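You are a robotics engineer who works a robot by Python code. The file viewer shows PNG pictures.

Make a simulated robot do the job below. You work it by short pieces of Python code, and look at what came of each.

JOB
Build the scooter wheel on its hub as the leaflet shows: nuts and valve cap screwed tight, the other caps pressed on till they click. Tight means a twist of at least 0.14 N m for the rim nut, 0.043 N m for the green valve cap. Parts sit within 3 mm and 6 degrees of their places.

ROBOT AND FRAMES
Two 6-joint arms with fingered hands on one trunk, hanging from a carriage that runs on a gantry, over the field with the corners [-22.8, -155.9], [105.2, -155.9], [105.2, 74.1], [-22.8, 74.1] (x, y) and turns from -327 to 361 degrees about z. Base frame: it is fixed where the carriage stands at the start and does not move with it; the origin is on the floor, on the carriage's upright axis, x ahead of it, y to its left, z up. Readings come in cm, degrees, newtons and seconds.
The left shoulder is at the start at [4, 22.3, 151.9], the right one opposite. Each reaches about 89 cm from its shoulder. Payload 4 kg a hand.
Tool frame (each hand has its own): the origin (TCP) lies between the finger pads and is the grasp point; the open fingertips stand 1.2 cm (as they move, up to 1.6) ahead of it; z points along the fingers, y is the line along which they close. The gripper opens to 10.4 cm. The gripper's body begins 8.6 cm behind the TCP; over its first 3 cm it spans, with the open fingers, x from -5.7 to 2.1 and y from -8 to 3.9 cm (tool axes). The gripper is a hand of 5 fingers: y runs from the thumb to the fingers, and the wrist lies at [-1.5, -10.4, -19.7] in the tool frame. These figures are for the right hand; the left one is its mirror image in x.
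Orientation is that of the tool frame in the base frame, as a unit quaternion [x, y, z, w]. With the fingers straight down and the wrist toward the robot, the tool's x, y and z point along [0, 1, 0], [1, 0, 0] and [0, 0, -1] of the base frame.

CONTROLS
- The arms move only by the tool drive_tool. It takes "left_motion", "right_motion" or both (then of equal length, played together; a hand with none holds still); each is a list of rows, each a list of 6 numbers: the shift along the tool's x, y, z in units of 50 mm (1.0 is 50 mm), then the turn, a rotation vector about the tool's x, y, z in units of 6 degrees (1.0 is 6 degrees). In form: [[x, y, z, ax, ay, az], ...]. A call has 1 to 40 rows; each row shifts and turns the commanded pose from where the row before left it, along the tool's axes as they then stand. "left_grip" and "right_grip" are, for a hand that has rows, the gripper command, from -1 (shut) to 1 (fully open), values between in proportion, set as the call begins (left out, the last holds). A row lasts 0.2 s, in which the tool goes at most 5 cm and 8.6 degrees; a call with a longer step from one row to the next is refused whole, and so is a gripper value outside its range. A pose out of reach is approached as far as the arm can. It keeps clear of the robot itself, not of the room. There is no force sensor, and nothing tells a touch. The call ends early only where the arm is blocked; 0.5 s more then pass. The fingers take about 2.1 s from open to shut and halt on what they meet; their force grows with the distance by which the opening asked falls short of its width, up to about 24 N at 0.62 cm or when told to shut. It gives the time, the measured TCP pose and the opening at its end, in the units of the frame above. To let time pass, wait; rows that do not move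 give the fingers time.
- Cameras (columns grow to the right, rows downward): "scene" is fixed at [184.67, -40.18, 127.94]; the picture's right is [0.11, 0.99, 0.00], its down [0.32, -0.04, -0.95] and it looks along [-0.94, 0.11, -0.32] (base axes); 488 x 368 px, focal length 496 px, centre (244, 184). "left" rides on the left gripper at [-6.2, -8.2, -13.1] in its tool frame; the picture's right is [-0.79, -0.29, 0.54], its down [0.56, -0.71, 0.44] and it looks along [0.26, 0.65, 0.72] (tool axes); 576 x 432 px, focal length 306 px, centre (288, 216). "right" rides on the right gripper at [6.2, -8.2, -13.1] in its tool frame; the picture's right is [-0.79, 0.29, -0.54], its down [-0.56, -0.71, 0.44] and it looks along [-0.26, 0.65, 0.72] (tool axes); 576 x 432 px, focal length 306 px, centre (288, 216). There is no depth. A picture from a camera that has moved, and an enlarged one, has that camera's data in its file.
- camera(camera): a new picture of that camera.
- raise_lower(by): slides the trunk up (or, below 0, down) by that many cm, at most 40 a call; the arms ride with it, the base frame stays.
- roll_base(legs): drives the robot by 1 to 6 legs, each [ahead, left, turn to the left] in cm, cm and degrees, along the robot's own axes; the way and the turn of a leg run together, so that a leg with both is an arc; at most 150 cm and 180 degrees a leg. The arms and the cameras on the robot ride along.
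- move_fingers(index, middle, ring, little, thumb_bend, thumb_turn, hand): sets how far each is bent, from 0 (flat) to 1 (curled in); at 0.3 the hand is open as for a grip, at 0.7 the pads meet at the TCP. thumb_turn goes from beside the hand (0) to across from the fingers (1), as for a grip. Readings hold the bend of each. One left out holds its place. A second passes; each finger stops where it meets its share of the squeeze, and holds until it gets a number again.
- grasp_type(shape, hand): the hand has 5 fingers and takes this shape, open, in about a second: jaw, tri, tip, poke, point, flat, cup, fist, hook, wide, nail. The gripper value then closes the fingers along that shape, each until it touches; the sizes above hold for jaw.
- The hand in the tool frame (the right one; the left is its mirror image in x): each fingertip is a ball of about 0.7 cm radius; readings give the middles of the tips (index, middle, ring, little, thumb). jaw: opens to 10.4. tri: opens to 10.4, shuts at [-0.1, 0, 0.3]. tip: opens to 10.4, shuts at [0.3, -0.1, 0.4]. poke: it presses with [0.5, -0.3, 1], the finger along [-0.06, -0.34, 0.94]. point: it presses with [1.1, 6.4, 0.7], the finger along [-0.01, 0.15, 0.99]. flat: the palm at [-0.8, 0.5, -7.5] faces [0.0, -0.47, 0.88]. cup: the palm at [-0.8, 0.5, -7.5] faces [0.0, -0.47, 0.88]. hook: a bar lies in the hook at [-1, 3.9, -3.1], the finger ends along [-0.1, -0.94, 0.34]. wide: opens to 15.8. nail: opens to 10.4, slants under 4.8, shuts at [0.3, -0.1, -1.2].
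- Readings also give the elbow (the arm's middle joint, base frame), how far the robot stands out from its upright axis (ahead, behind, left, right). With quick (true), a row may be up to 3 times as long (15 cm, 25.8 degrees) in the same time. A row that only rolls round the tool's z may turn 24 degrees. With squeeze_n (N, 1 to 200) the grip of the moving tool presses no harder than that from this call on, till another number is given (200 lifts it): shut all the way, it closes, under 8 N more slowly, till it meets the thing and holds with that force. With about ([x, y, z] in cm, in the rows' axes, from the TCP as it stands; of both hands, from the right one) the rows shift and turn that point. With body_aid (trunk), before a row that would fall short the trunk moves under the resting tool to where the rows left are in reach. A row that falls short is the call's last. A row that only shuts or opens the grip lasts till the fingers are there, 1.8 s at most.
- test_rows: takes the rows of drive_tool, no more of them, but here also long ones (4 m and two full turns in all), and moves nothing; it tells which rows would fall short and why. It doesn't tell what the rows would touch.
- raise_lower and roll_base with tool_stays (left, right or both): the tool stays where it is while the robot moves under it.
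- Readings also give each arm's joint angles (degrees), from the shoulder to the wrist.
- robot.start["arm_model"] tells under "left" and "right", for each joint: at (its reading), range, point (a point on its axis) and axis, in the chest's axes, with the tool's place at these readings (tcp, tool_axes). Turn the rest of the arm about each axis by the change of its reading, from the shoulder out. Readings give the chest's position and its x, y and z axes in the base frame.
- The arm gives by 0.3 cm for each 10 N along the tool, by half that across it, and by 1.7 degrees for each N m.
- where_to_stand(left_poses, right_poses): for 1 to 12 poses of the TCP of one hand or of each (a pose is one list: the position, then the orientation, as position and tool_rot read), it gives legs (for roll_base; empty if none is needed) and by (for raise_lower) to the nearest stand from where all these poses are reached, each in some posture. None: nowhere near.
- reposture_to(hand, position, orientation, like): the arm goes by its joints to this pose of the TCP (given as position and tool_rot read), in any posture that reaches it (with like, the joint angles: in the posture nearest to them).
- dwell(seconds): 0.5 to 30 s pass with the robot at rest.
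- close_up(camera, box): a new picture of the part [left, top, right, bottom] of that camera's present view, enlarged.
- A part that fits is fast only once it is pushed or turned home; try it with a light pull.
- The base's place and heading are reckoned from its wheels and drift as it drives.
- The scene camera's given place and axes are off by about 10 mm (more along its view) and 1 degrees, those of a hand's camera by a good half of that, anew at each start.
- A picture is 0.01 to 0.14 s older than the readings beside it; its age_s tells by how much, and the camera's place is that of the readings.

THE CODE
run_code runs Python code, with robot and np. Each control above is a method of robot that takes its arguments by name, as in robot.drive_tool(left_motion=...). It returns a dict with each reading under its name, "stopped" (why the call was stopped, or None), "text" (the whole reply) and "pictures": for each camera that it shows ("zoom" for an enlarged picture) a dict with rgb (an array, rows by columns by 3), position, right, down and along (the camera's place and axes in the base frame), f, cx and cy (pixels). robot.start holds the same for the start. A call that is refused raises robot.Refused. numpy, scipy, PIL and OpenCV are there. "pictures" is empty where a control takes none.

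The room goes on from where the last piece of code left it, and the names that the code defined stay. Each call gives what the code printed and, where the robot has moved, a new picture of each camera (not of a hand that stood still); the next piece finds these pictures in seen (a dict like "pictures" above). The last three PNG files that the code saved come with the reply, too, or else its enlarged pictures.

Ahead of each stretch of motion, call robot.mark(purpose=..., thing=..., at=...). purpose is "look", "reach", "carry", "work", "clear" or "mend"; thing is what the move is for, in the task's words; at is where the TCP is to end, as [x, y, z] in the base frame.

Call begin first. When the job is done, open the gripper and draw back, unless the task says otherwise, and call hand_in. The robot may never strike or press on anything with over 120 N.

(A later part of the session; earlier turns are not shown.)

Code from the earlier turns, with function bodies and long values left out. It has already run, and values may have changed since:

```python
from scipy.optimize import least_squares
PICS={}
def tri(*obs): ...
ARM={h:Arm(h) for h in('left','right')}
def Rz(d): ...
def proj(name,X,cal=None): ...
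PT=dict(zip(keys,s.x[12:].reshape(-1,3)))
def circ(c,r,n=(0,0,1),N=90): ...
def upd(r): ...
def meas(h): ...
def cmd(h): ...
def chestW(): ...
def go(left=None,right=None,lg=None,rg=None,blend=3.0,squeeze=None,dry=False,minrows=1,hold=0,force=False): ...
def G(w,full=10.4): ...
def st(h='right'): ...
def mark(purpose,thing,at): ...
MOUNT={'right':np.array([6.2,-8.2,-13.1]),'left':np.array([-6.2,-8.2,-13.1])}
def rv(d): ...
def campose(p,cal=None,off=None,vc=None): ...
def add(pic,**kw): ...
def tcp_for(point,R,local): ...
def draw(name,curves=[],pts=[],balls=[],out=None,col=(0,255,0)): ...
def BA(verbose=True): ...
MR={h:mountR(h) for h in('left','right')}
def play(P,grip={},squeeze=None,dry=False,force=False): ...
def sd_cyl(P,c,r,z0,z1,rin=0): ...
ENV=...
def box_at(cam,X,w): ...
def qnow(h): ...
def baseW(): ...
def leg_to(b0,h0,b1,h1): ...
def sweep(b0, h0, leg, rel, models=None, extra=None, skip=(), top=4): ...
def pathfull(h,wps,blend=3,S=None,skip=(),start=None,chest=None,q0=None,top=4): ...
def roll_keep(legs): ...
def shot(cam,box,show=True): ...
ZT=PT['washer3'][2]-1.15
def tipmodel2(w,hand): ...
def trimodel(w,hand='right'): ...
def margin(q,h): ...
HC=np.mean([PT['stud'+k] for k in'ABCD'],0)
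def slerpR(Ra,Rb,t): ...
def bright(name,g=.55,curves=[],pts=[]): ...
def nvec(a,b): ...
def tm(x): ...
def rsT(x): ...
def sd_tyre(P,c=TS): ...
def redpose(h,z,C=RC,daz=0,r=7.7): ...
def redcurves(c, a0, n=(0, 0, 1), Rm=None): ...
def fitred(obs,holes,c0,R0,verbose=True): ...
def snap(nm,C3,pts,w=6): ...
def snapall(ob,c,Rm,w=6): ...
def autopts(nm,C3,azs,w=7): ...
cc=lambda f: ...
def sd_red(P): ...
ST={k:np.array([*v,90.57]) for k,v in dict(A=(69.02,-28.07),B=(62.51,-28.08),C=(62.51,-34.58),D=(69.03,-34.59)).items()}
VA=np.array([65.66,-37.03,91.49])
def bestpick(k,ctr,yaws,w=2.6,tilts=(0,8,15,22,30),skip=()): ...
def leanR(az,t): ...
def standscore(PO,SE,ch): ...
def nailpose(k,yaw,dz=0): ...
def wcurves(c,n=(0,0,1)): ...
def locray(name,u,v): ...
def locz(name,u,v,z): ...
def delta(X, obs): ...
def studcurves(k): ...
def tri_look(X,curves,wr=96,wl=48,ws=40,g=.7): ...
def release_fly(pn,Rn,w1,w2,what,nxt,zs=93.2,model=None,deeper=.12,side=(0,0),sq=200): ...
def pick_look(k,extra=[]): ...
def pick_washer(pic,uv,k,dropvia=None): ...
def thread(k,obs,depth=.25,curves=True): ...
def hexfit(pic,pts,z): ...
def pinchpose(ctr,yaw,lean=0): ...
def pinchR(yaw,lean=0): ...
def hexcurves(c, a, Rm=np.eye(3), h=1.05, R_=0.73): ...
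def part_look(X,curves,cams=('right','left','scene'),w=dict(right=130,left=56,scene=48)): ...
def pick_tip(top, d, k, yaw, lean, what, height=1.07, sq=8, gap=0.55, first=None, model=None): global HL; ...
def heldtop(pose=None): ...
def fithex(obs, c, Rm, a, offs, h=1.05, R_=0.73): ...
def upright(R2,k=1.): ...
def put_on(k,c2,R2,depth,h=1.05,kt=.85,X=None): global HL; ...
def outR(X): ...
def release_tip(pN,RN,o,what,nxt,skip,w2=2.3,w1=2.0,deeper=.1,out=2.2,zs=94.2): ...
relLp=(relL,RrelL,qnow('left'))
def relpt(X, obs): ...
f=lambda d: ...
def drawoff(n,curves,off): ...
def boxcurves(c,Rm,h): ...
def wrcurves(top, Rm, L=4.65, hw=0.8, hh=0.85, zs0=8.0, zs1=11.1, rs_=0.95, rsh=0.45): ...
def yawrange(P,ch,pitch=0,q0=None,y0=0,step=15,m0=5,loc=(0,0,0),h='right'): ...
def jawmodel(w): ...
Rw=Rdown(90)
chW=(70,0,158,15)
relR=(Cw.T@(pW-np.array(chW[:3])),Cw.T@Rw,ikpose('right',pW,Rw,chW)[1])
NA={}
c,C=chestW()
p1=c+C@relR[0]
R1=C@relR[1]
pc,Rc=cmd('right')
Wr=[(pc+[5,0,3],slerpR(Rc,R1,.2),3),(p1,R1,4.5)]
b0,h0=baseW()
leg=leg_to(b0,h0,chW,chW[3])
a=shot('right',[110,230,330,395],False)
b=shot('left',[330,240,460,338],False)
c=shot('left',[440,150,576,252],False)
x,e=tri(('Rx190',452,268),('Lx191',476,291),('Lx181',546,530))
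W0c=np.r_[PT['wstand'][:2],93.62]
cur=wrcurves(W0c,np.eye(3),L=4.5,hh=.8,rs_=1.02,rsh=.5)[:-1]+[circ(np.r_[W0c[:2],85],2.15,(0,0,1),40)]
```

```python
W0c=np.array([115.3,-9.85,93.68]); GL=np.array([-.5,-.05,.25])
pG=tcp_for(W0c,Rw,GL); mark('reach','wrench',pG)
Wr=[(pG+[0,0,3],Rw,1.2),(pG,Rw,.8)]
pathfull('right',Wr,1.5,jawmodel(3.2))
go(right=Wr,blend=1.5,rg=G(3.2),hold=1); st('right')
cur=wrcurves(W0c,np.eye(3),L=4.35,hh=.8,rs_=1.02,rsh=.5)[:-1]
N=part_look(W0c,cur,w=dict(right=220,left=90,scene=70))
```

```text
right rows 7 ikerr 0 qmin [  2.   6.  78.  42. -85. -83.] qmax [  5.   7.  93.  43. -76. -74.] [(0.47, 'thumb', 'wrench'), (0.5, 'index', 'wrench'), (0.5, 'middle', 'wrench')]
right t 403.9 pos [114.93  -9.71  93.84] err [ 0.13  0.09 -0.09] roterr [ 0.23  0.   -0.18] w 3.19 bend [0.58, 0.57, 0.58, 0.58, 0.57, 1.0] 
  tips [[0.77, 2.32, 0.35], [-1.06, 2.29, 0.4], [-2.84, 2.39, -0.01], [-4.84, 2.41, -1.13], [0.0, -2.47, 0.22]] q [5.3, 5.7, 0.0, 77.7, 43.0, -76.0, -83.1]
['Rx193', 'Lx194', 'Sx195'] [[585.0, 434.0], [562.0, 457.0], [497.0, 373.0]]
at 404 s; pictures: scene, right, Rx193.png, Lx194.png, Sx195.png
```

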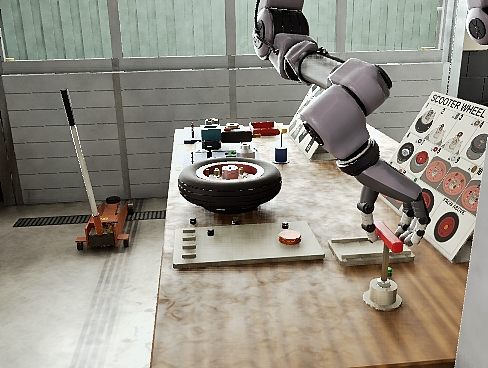

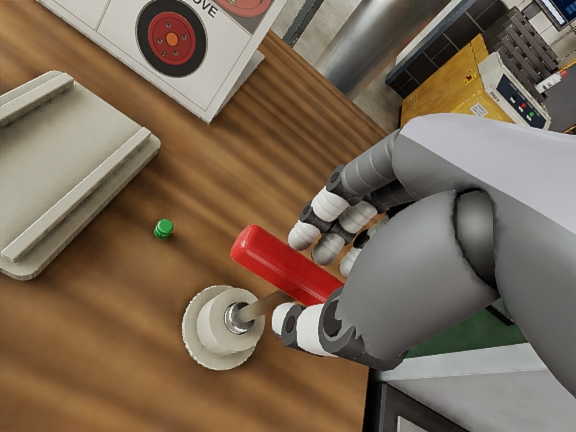

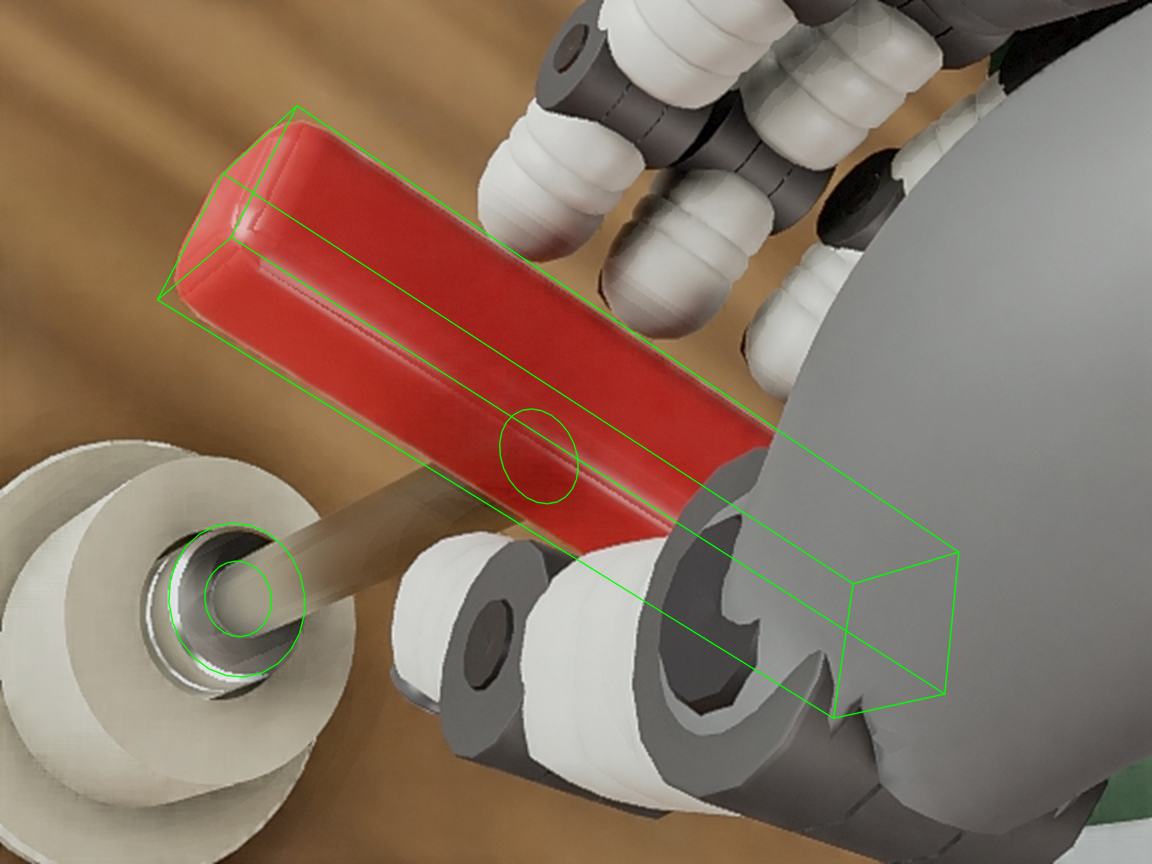

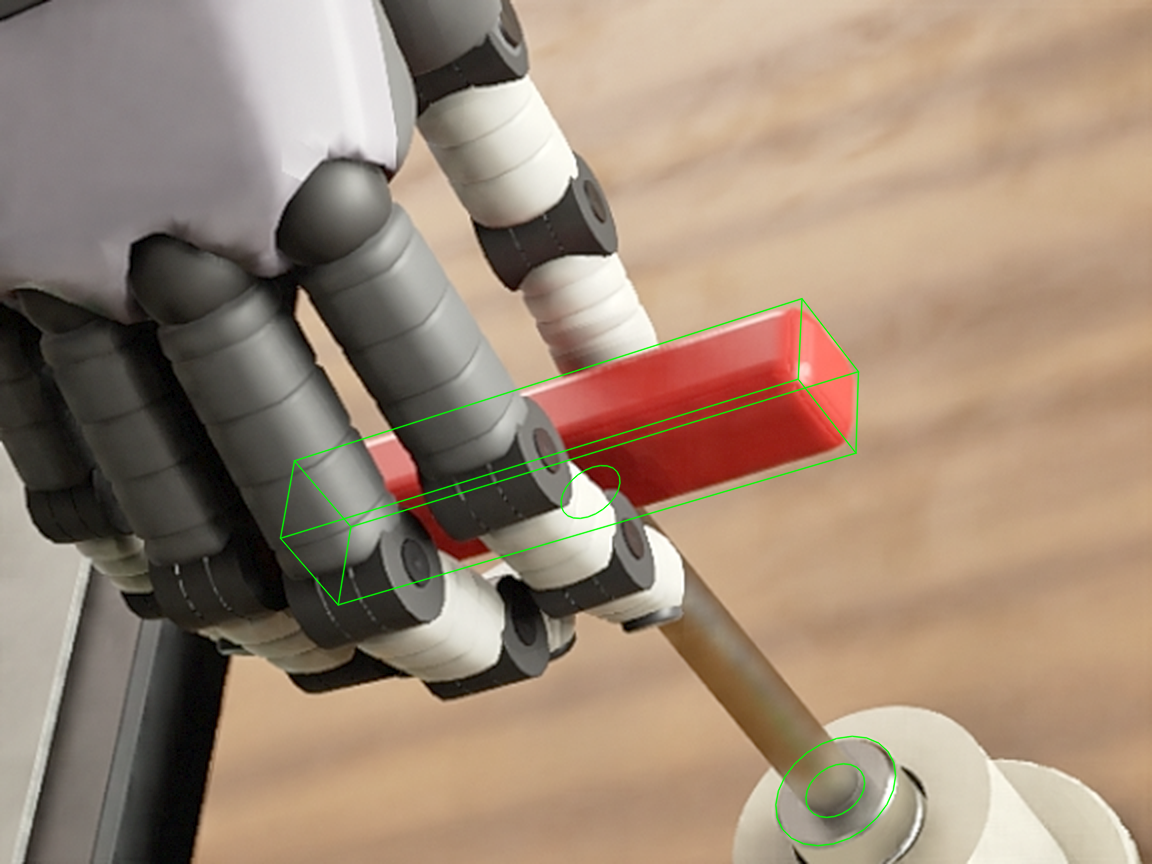

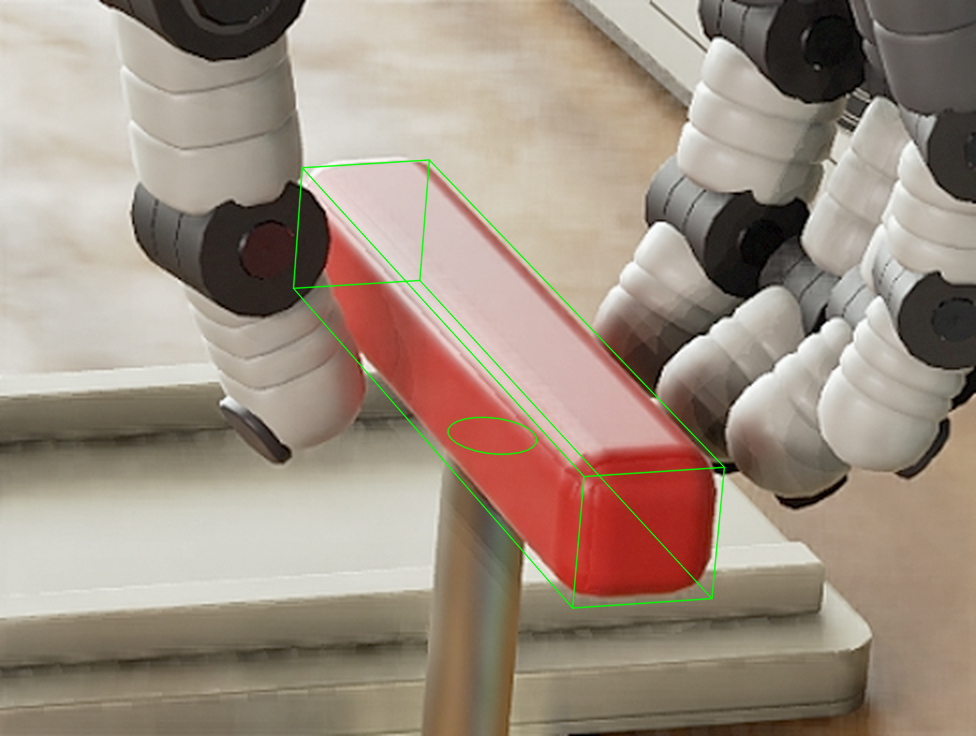

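```python
pc,Rc=cmd('right')
play({'right':[(pc+[0,-.05,.1],Rc)]*7},{'right':-1},squeeze=200); st('right')
N=part_look(W0c,cur,w=dict(right=220,left=90,scene=70))
```

```text
right t 405.7 pos [114.92  -9.64  93.98] err [ 0.12  0.21 -0.05] roterr [ 0.23  0.   -0.18] w 0.95 bend [0.66, 0.67, 0.68, 0.71, 0.63, 1.0] 
  tips [[0.58, 1.23, 0.4], [-1.03, 1.17, 0.33], [-2.71, 0.91, 0.09], [-4.43, 0.55, -1.33], [0.06, -1.56, 0.26]] q [5.2, 5.8, 0.0, 78.0, 43.1, -76.1, -83.0]
['Rx196', 'Lx197', 'Sx198'] [[580.0, 428.0], [562.0, 457.0], [497.0, 373.0]]
at 406 s; pictures: scene, right, Rx196.png, Lx197.png, Sx198.png
```

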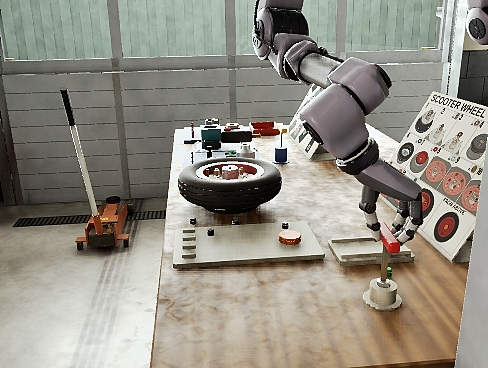

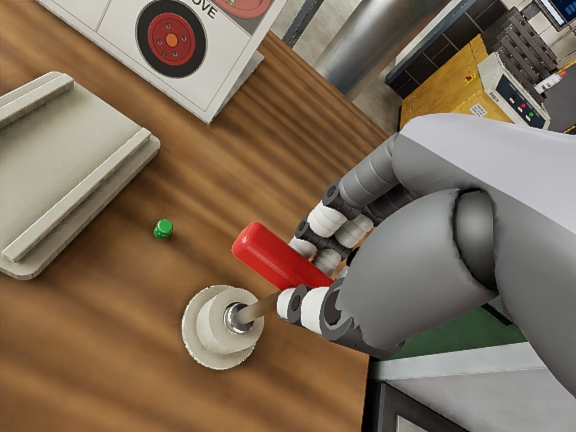

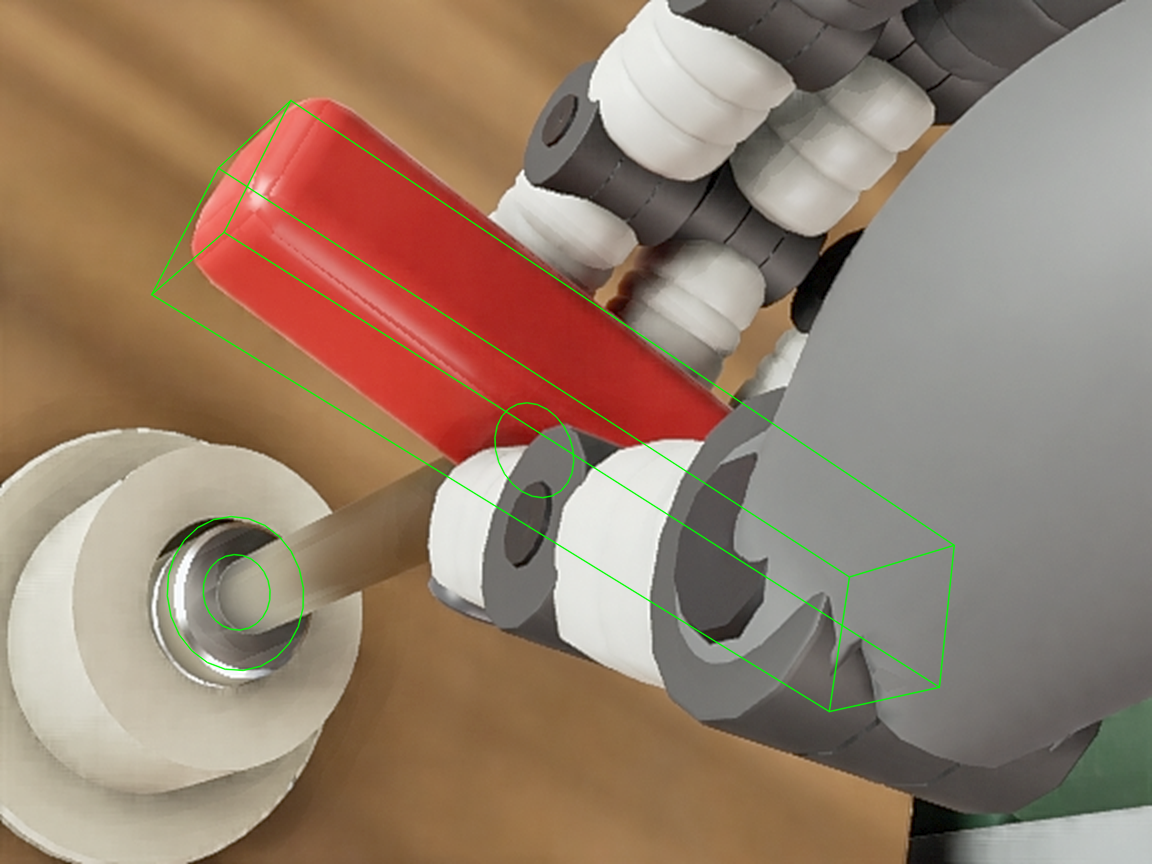

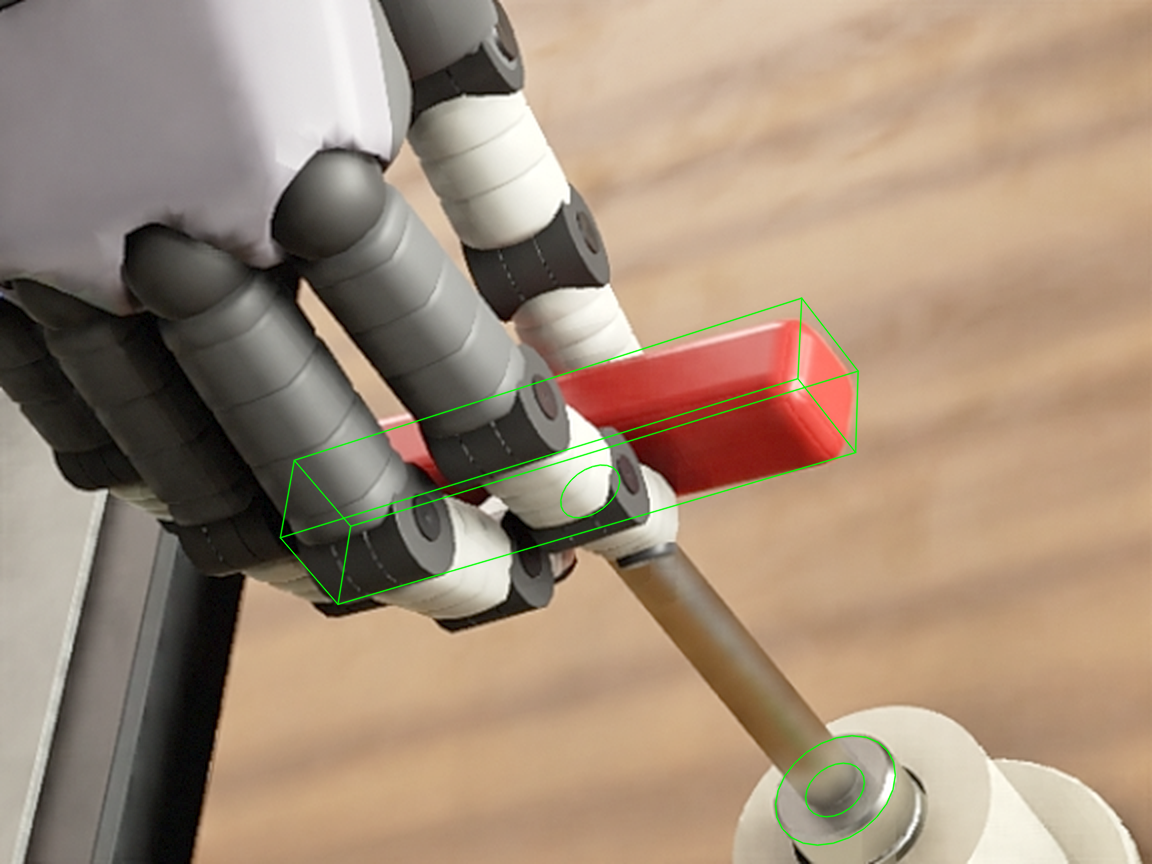

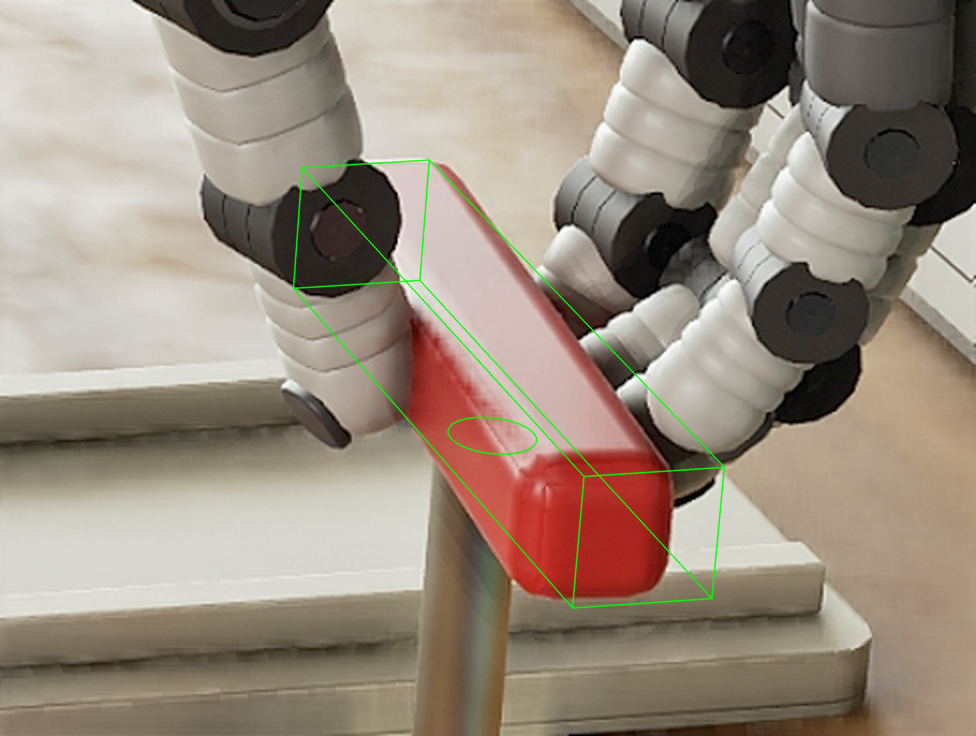

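```python
pc,Rc=cmd('right'); WGRASP=(pc.copy(),Rc.copy())
WL=(Rc.T@(W0c+[0,-.12,.05]-pc),Rc.T@Rz(-5.5))
def wpose(pose=None):
    p,R_=pose or cmd('right'); return p+R_@WL[0],R_@WL[1]
mark('carry','wrench',np.r_[ST['C'][:2],103])
go(right=[(pc+[0,0,3.2],Rc,.9),(pc+[0,0,12],Rc,2.5)],blend=1,hold=1); st('right')
top,Rm=wpose()
WK=dict(L=4.35,hh=.8,rs_=1.02,rsh=.5,zs0=8.03,zs1=11.2)
cur=wrcurves(top,Rm,**WK)
N=part_look(top-[0,0,5.5],cur,w=dict(right=220,left=130,scene=130))
```

```text
right t 407.8 pos [114.89  -9.9  106.01] err [ 0.09 -0.05 -0.02] roterr [ 0.11  0.   -0.18] w 0.9 bend [0.66, 0.67, 0.68, 0.71, 0.63, 1.0] 
  tips [[0.58, 1.23, 0.4], [-1.03, 1.17, 0.33], [-2.71, 0.91, 0.09], [-4.43, 0.55, -1.33], [0.06, -1.56, 0.26]] q [1.7, 8.6, 0.0, 103.8, 44.2, -92.1, -67.1]
['Rx199', 'Lx200', 'Sx201'] [[580.0, 430.0], [565.0, 442.0], [489.0, 374.0]]
at 408 s; pictures: scene, right, Rx199.png, Lx200.png, Sx201.png
```

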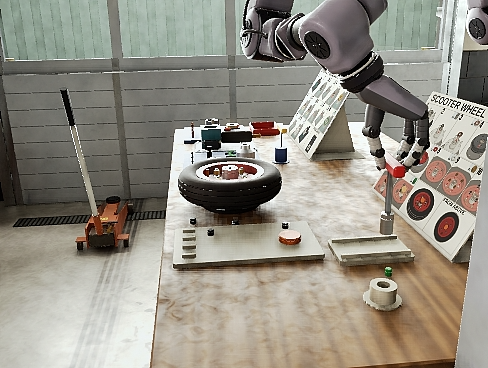

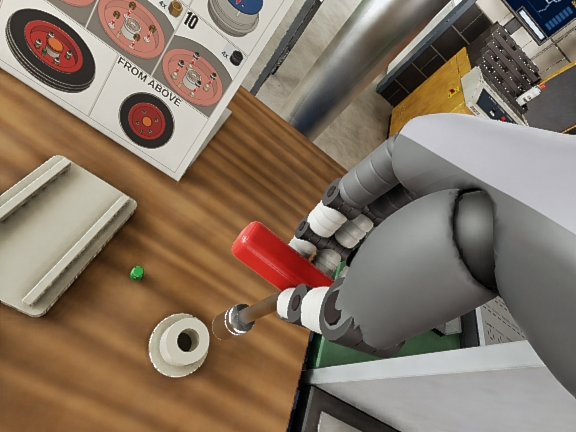

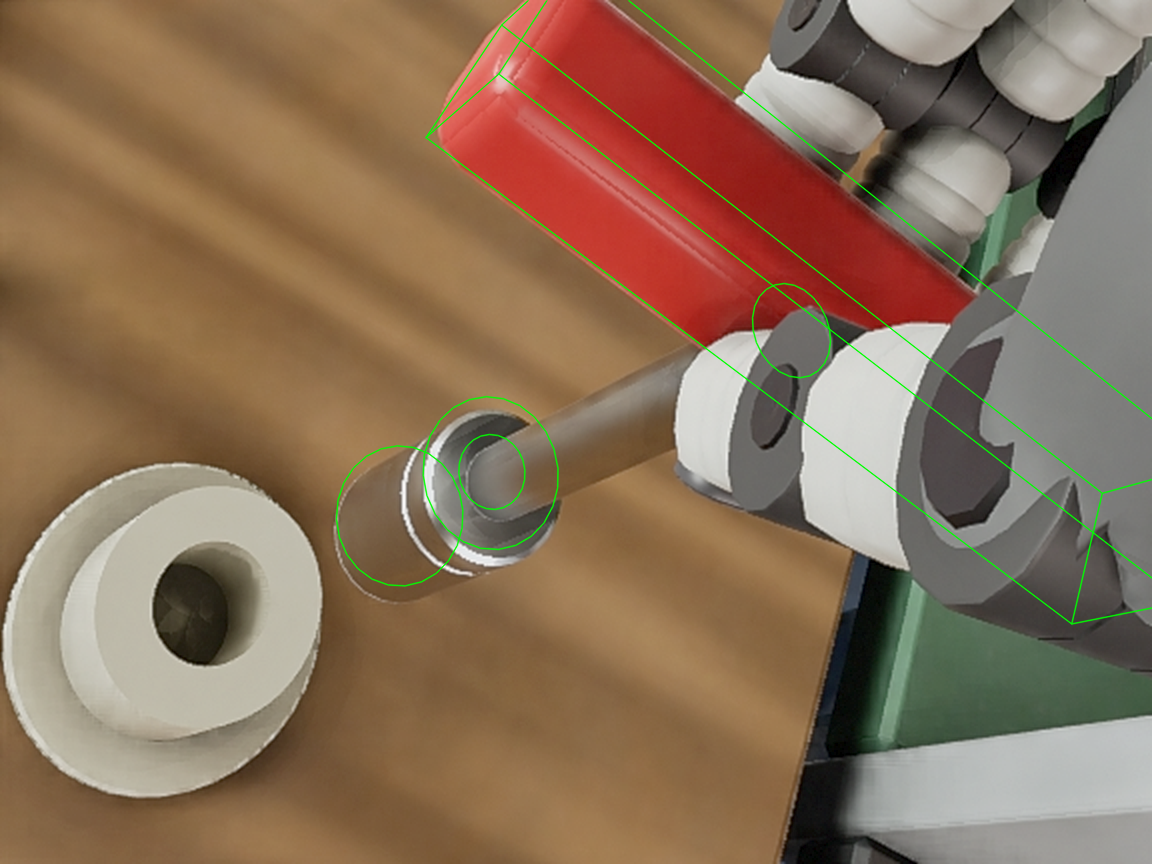

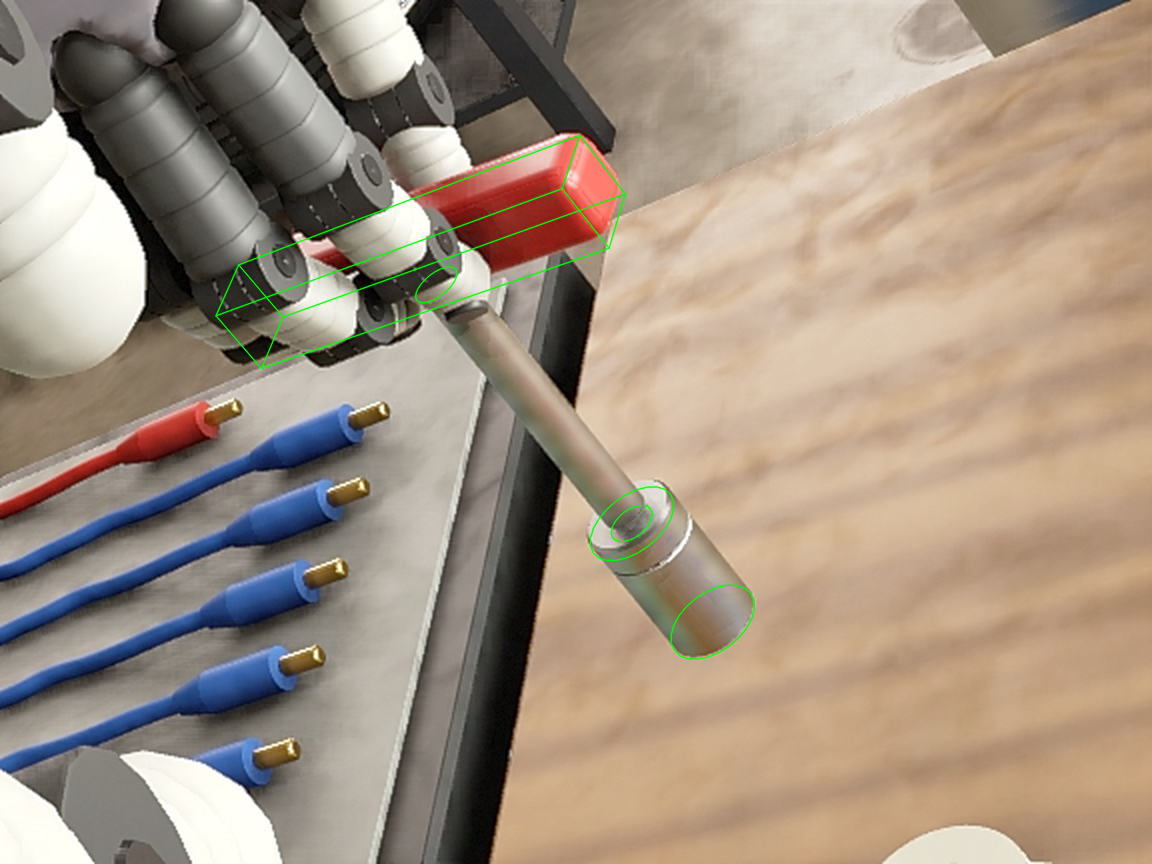

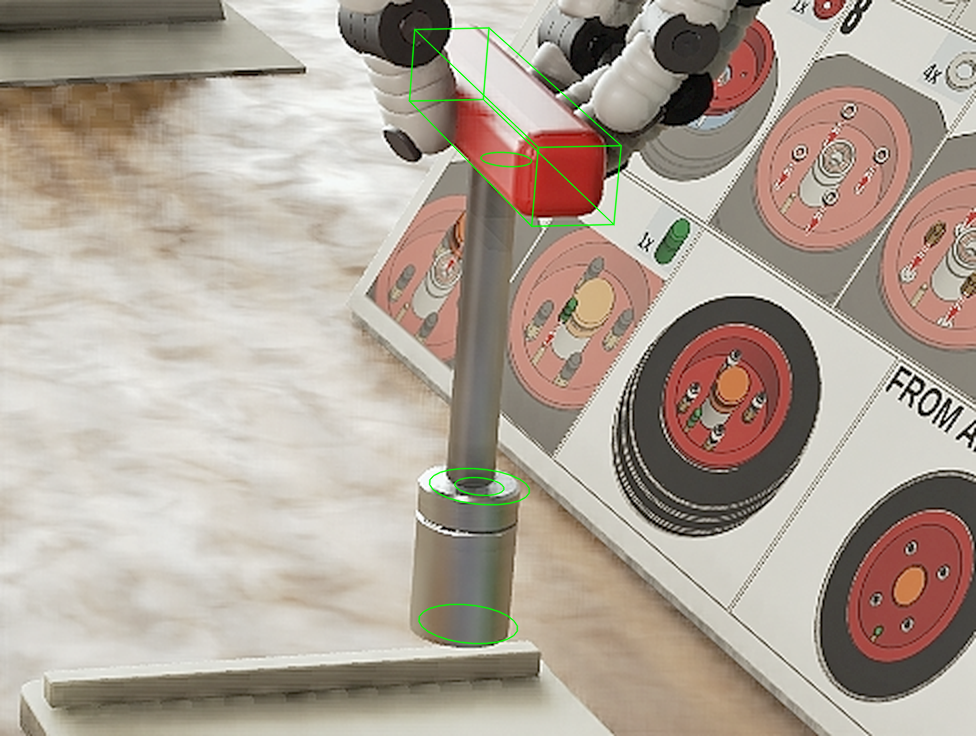

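```python
def fitwr(obs,top,Rm,offs={},prior=(.3,.3,.3,3,3,3)):
    LP={'s0':np.array([0,0,-8.03]),'s1':np.array([0,0,-11.2]),'g':np.array([0,0,-8.8]),'e+':np.array([4.35,0,0]),'e-':np.array([-4.35,0,0]),'c':np.zeros(3)}
    def rs_(x):
        R2=rv(x[3:])@Rm; r=[]
        for n,k,u,v in obs:
            X=top+x[:3]+R2@(LP[k] if isinstance(k,str) else np.array(k)); s=np.linalg.norm(X-campose(PICS[n])[0])/(PICS[n]['f']*PICS[n]['scale']); r+=list((proj(n,X)+offs.get(n,0)-[u,v])*s/.05)
        return np.r_[r,x/np.array(prior)]
    s=least_squares(rs_,np.zeros(6),loss='soft_l1'); x=s.x; R2=rv(x[3:])@Rm; t2=top+x[:3]
    print('handle',t2.round(2),'mouth',(t2-R2[:,2]*11.2).round(2),'tilt',np.degrees(R2[:2,2]).round(2),'yaw',round(np.degrees(np.arctan2(R2[1,0],R2[0,0])),1),'res',s.fun.round(1)); return t2,R2
obs=[('Rx199','s0',495,487),('Rx199','s1',398,531),('Lx200','s0',630,519),('Lx200','s1',713,620),('Sx201','s0',468,483),('Sx201','s1',461,625),('Sx201','e+',563,178),('Lx200','e-',597,187)]
t2,R2=fitwr(obs,top,Rm)
WK['rs_']=1.05
cur=wrcurves(t2,R2,**WK)
for n in N: bright(n,.8,cur)
pm,Rmm=meas('right'); print('local (meas)',Rmm.T@(t2-pm),Rmm.T@R2)
```

```text
handle [115.24 -10.15 105.76] mouth [115.38 -10.18  94.56] tilt [-0.68  0.12] yaw -6.3 res [-1.4 -0.3  0.8 -0.5  0.2 -1.2 -1.7 -2.3  1.4  1.4 -0.3 -0.3  0.1  1.5  0.4  0.1 -0.2 -0.6  0.1 -0.  -0.2 -0.3]
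local (meas) [-0.35 -0.25  0.25] [[-0.99 -0.11  0.01]
 [-0.11  0.99  0.  ]
 [-0.01  0.   -1.  ]]
at 408 s; pictures: Rx199.png, Lx200.png, Sx201.png
```

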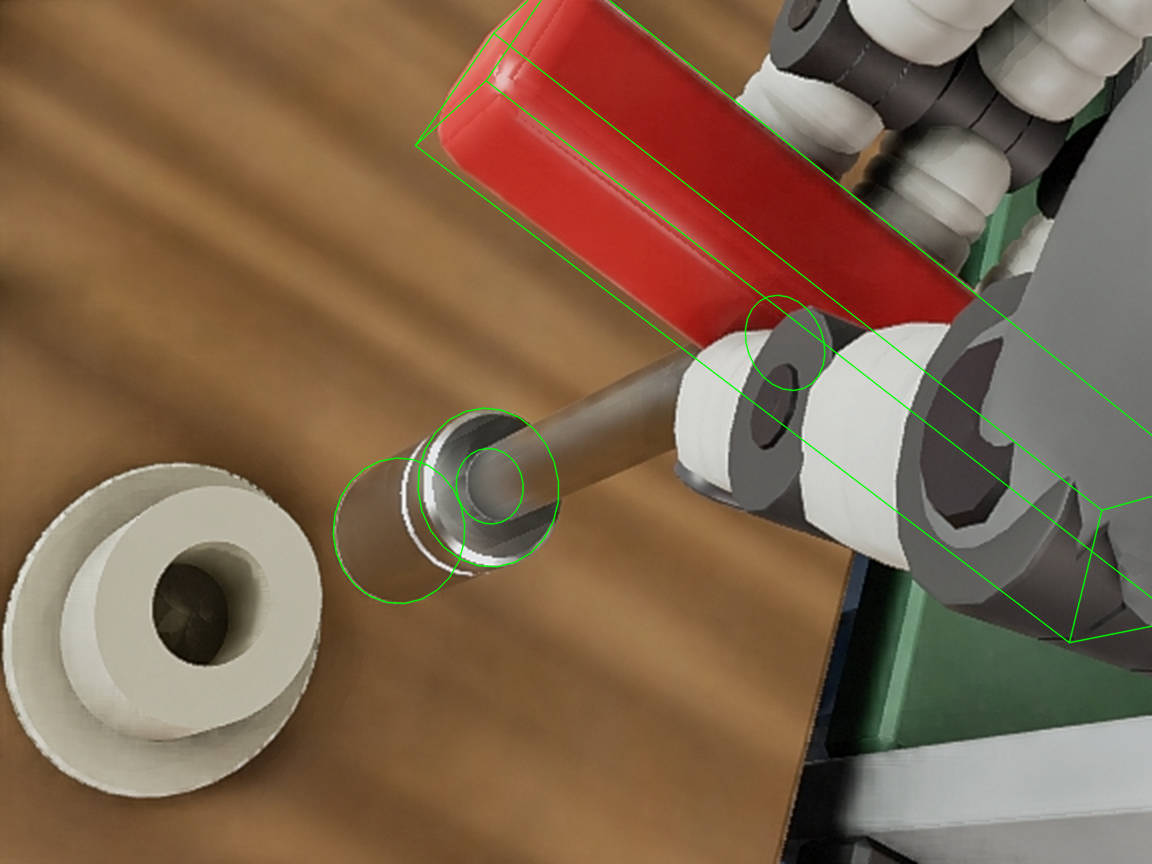

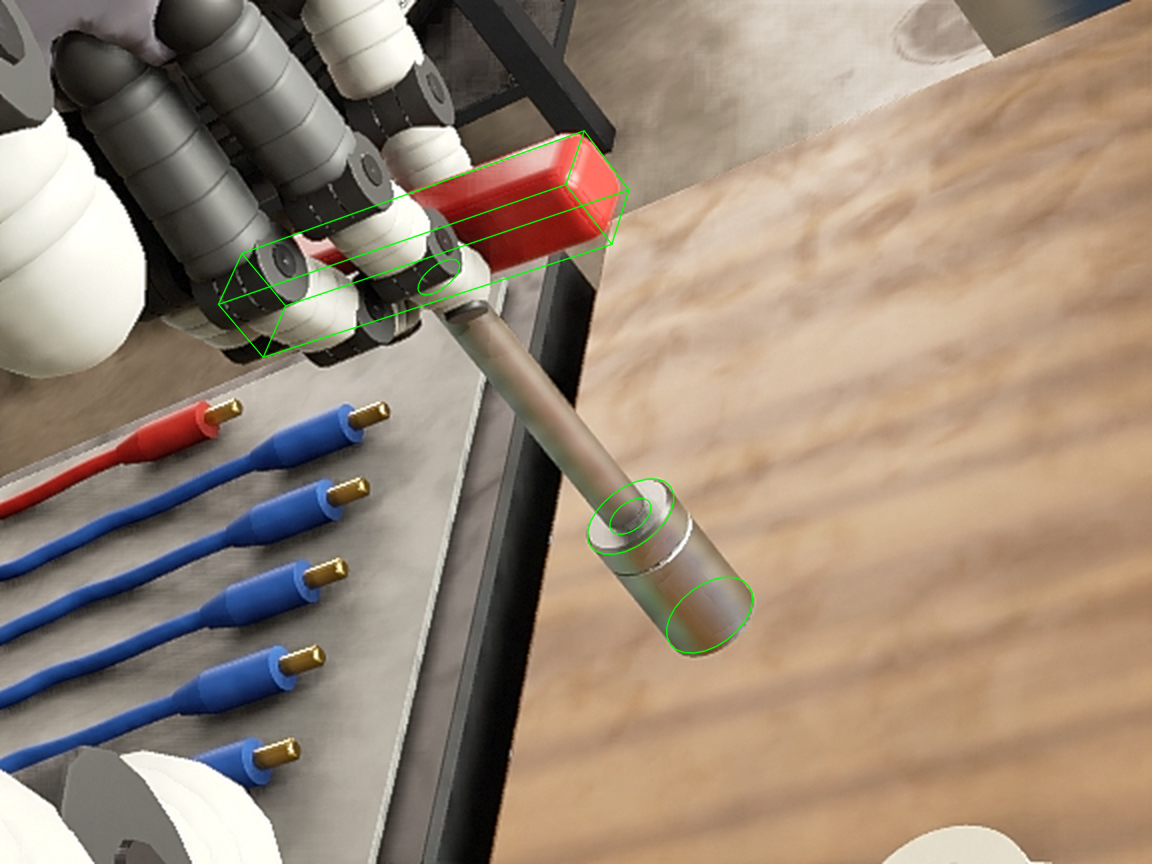

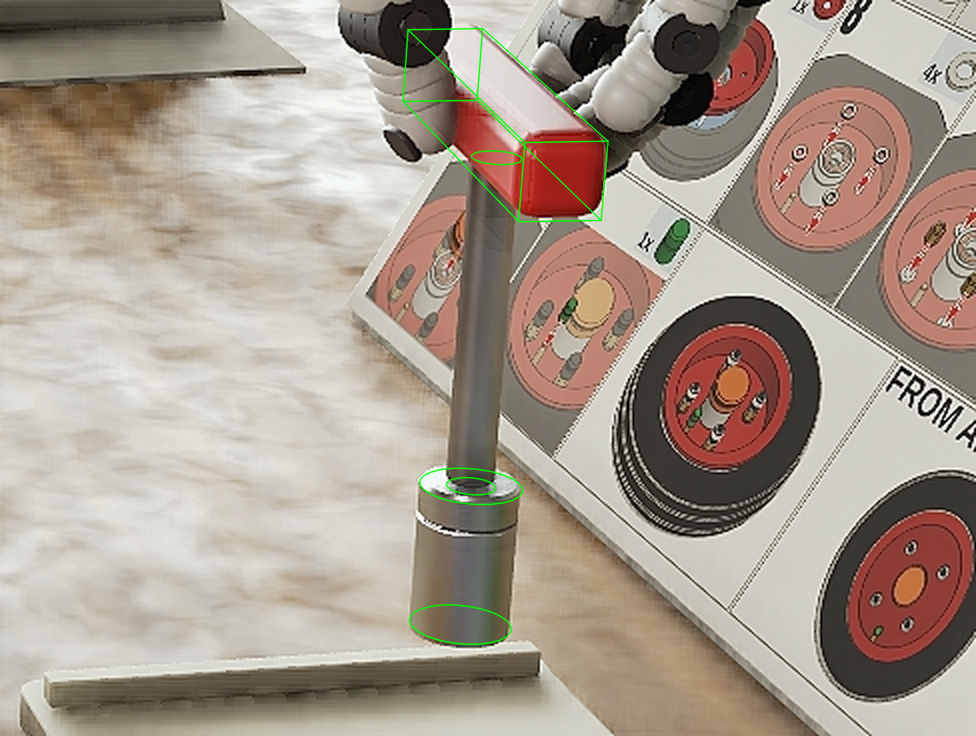

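```python
pm,Rmm=meas('right'); WL=(Rmm.T@(t2-pm),Rmm.T@R2)
def handfor(mouth,wyaw):
    # hand pose that puts the socket's mouth at 'mouth', upright, with the handle at azimuth wyaw
    Rh=Rz(wyaw)@WL[1].T; return np.array(mouth)+[0,0,11.2]-Rh@WL[0],Rh
def wrange(k,ch,z=89,step=5,m0=6):
    c=np.array(ch[:3],float);C=Rz(ch[3]); a=ARM['right']; X=np.r_[ST[k][:2],z]
    def f(y,q):
        p,Rr=handfor(X,y); q,e=a.ik(C.T@(p-c),C.T@Rr,q,25); return q,(e<.05 and margin(q,'right')>m0 and q[2]<140)
    y0=ch[3]-96+45; q,ok=f(y0,np.array([0,15,90,30,-50,-40.])); q,ok=f(y0,q)
    if not ok: return None
    out=[];m5=99
    for sg in(-1,1):
        y=y0;qq=q
        while abs(y-y0)<260:
            q2,ok=f(y+sg*step,qq)
            if not ok or np.abs(q2-qq).max()>step*4: break
            y+=sg*step;qq=q2; m5=min(m5,abs(q2[4]))
        out.append(int(y))
    return out+[out[1]-out[0],int(m5)]
def leftview(ch,X):
    Cw=Rz(ch[3]); pL=np.array(ch[:3])+Cw@relLp[0]; RL=Cw@relLp[1]; c=pL+RL@MOUNT['left']; Y=(RL@MR['left']).T@(X-c); return np.round([288+306*Y[0]/Y[2],216+306*Y[1]/Y[2],Y[2]]).tolist()
print('S1',leftview((46.4,3.2,151,0),np.r_[HC[:2],90]))
for hd in (0,-10,10):
  for rel in [(28,-38),(24,-38),(26,-41),(32,-38)]:
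    b=HC[:2]-Rz(hd)[:2,:2]@rel; ch=(*b.round(1),157.8,hd)
    print(np.array(ch),[wrange(k,ch) for k in 'ABCD'],leftview(ch,np.r_[HC[:2],90]))
```

```text
S1 [446.0, 177.0, 61.0]
[ 37.8   6.7 157.8   0. ] [[-226, 24, 250, 43], [-226, 29, 255, 35], [-226, 34, 260, 25], [-231, 24, 255, 35]] [416.0, 216.0, 69.0]
[ 41.8   6.7 157.8   0. ] [[-226, 29, 255, 38], [-231, 34, 265, 29], [-231, 44, 275, 18], [-226, 34, 260, 29]] [433.0, 207.0, 68.0]
[ 39.8   9.7 157.8   0. ] [[-226, 29, 255, 37], [-226, 34, 260, 27], [-231, 44, 275, 17], [-231, 29, 260, 28]] [421.0, 206.0, 71.0]
[ 33.8   6.7 157.8   0. ] [[-231, 19, 250, 46], [-226, 24, 250, 40], [-226, 29, 255, 31], [-231, 24, 255, 40]] [400.0, 225.0, 70.0]
[ 44.8  11.  157.8 -10. ] [[-236, 14, 250, 43], [-236, 24, 260, 33], [-236, 24, 260, 25], [-241, 14, 255, 36]] [416.0, 216.0, 69.0]
[ 48.7  10.3 157.8 -10. ] [[-236, 19, 255, 38], [-241, 29, 270, 28], [-241, 34, 275, 19], [-236, 19, 255, 31]] [433.0, 207.0, 68.0]
[ 47.3  13.6 157.8 -10. ] [[-236, 19, 255, 37], [-236, 29, 265, 26], [-241, 29, 270, 17], [-241, 19, 260, 30]] [420.0, 206.0, 71.0]
[ 40.9  11.7 157.8 -10. ] [[-236, 9, 245, 46], [-236, 19, 255, 38], [-241, 19, 260, 32], [-241, 14, 255, 41]] [400.0, 225.0, 70.0]
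[ 31.6   1.2 157.8  10. ] [[-216, 34, 250, 43], [-216, 39, 255, 36], [-216, 44, 260, 25], [-221, 39, 260, 34]] [416.0, 217.0, 69.0]
[ 35.5   1.9 157.8  10. ] [[-216, 39, 255, 38], [-221, 44, 265, 31], [-221, 54, 275, 19], [-216, 44, 260, 28]] [433.0, 207.0, 68.0]
[ 33.    4.5 157.8  10. ] [[-216, 39, 255, 37], [-216, 44, 260, 29], [-221, 54, 275, 17], [-221, 39, 260, 27]] [420.0, 206.0, 71.0]
[ 27.7   0.5 157.8  10. ] [[-221, 29, 250, 46], [-216, 34, 250, 41], [-216, 39, 255, 32], [-221, 34, 255, 39]] [400.0, 226.0, 70.0]
at 408 s; pictures: none, as the robot has not moved
```

```python
chT=(41.8,6.7,157.8,0); b0,h0=baseW(); leg=leg_to(b0,h0,chT,chT[3]); print(leg)
def wrmodel():
    S=jawmodel(1.4); z=WL[1][:,2]; x=WL[1][:,0]
    S['socket']=np.array([np.r_[WL[0]-z*d,1.05] for d in (8.5,9.3,10.15)]); S['shaft']=np.array([np.r_[WL[0]-z*d,.5] for d in (2,4,6)]); S['handle']=np.array([np.r_[WL[0]+x*d,.9] for d in (-3.6,0,3.6)]); return S
c,C=chestW(); pc,Rc=cmd('right'); relR=(C.T@(pc-c),C.T@Rc,qnow('right'))
ENVW=ENV.pop('wrench'); ENV['wstand']=lambda P:sd_cyl(P,np.array([115.27,-9.85]),2.2,ZT,85)
print(sweep(b0,h0,leg,{'left':relLp,'right':relR},models={'right':wrmodel(),'left':trimodel(2.9,'left')},top=6))
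mark('carry','wrench',handfor(np.r_[ST['C'][:2],91],30.3)[0])
roll_keep([leg]); print(baseW()); st('right')
a=shot('left',box_at('left',np.r_[HC[:2],90],90),False); draw(a,pts=list(ST.values())+[VA])
b=shot('right',[0,0,576,432],False); draw(b,pts=[PT[k] for k in('cap1t','oranget','cap2','cap3','cap4','green','wstand')]+list(ST.values())+[VA]); print(a,b,[k for k in PT if PT[k][0]<84])
```

```text
[-26.91, 10.2, -15.04]
[(9.37, 'right', 'wrist', 'cabinet'), (9.59, 'right', 'socket', 'wstand'), (9.74, 'right', 'forearm', 'cabinet'), (10.2, 'right', 'little', 'cabinet'), (10.81, 'right', 'socket', 'rails'), (10.84, 'right', 'socket', 'orange')]
base [41.54, 6.09, 0.6] chest [41.4, 6.32, 157.84]
(array([ 41.58,   6.23, 157.84]), np.float64(0.556575297105042))
right t 410.1 pos [ 82.93 -14.59 106.01] err [ 0.04 -0.01 -0.02] roterr [ 0.33 -0.16 -0.22] w 0.86 bend [0.66, 0.67, 0.69, 0.71, 0.63, 1.0] 
  tips [[0.58, 1.23, 0.4], [-1.06, 1.11, 0.43], [-2.65, 0.87, -0.03], [-4.43, 0.55, -1.33], [0.06, -1.56, 0.26]] q [1.8, 8.6, 0.0, 103.8, 44.3, -92.1, -67.2]
Lx202 Rx203 ['hubtop', 'studA', 'studB', 'studC', 'studD', 'nut1', 'nut2', 'cap1', 'cap2', 'cap3', 'orange', 'bolt1', 'washer1', 'redc', 'bolt2', 'bolt3', 'gA', 'gB', 'gC', 'gD', 'rA', 'rB', 'rC', 'rD', 'g20', 'g21', 'g22', 'g23', 'e1', 'e2', 'e3']
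at 410 s; pictures: scene, right, left, Lx202.png, Rx203.png
```

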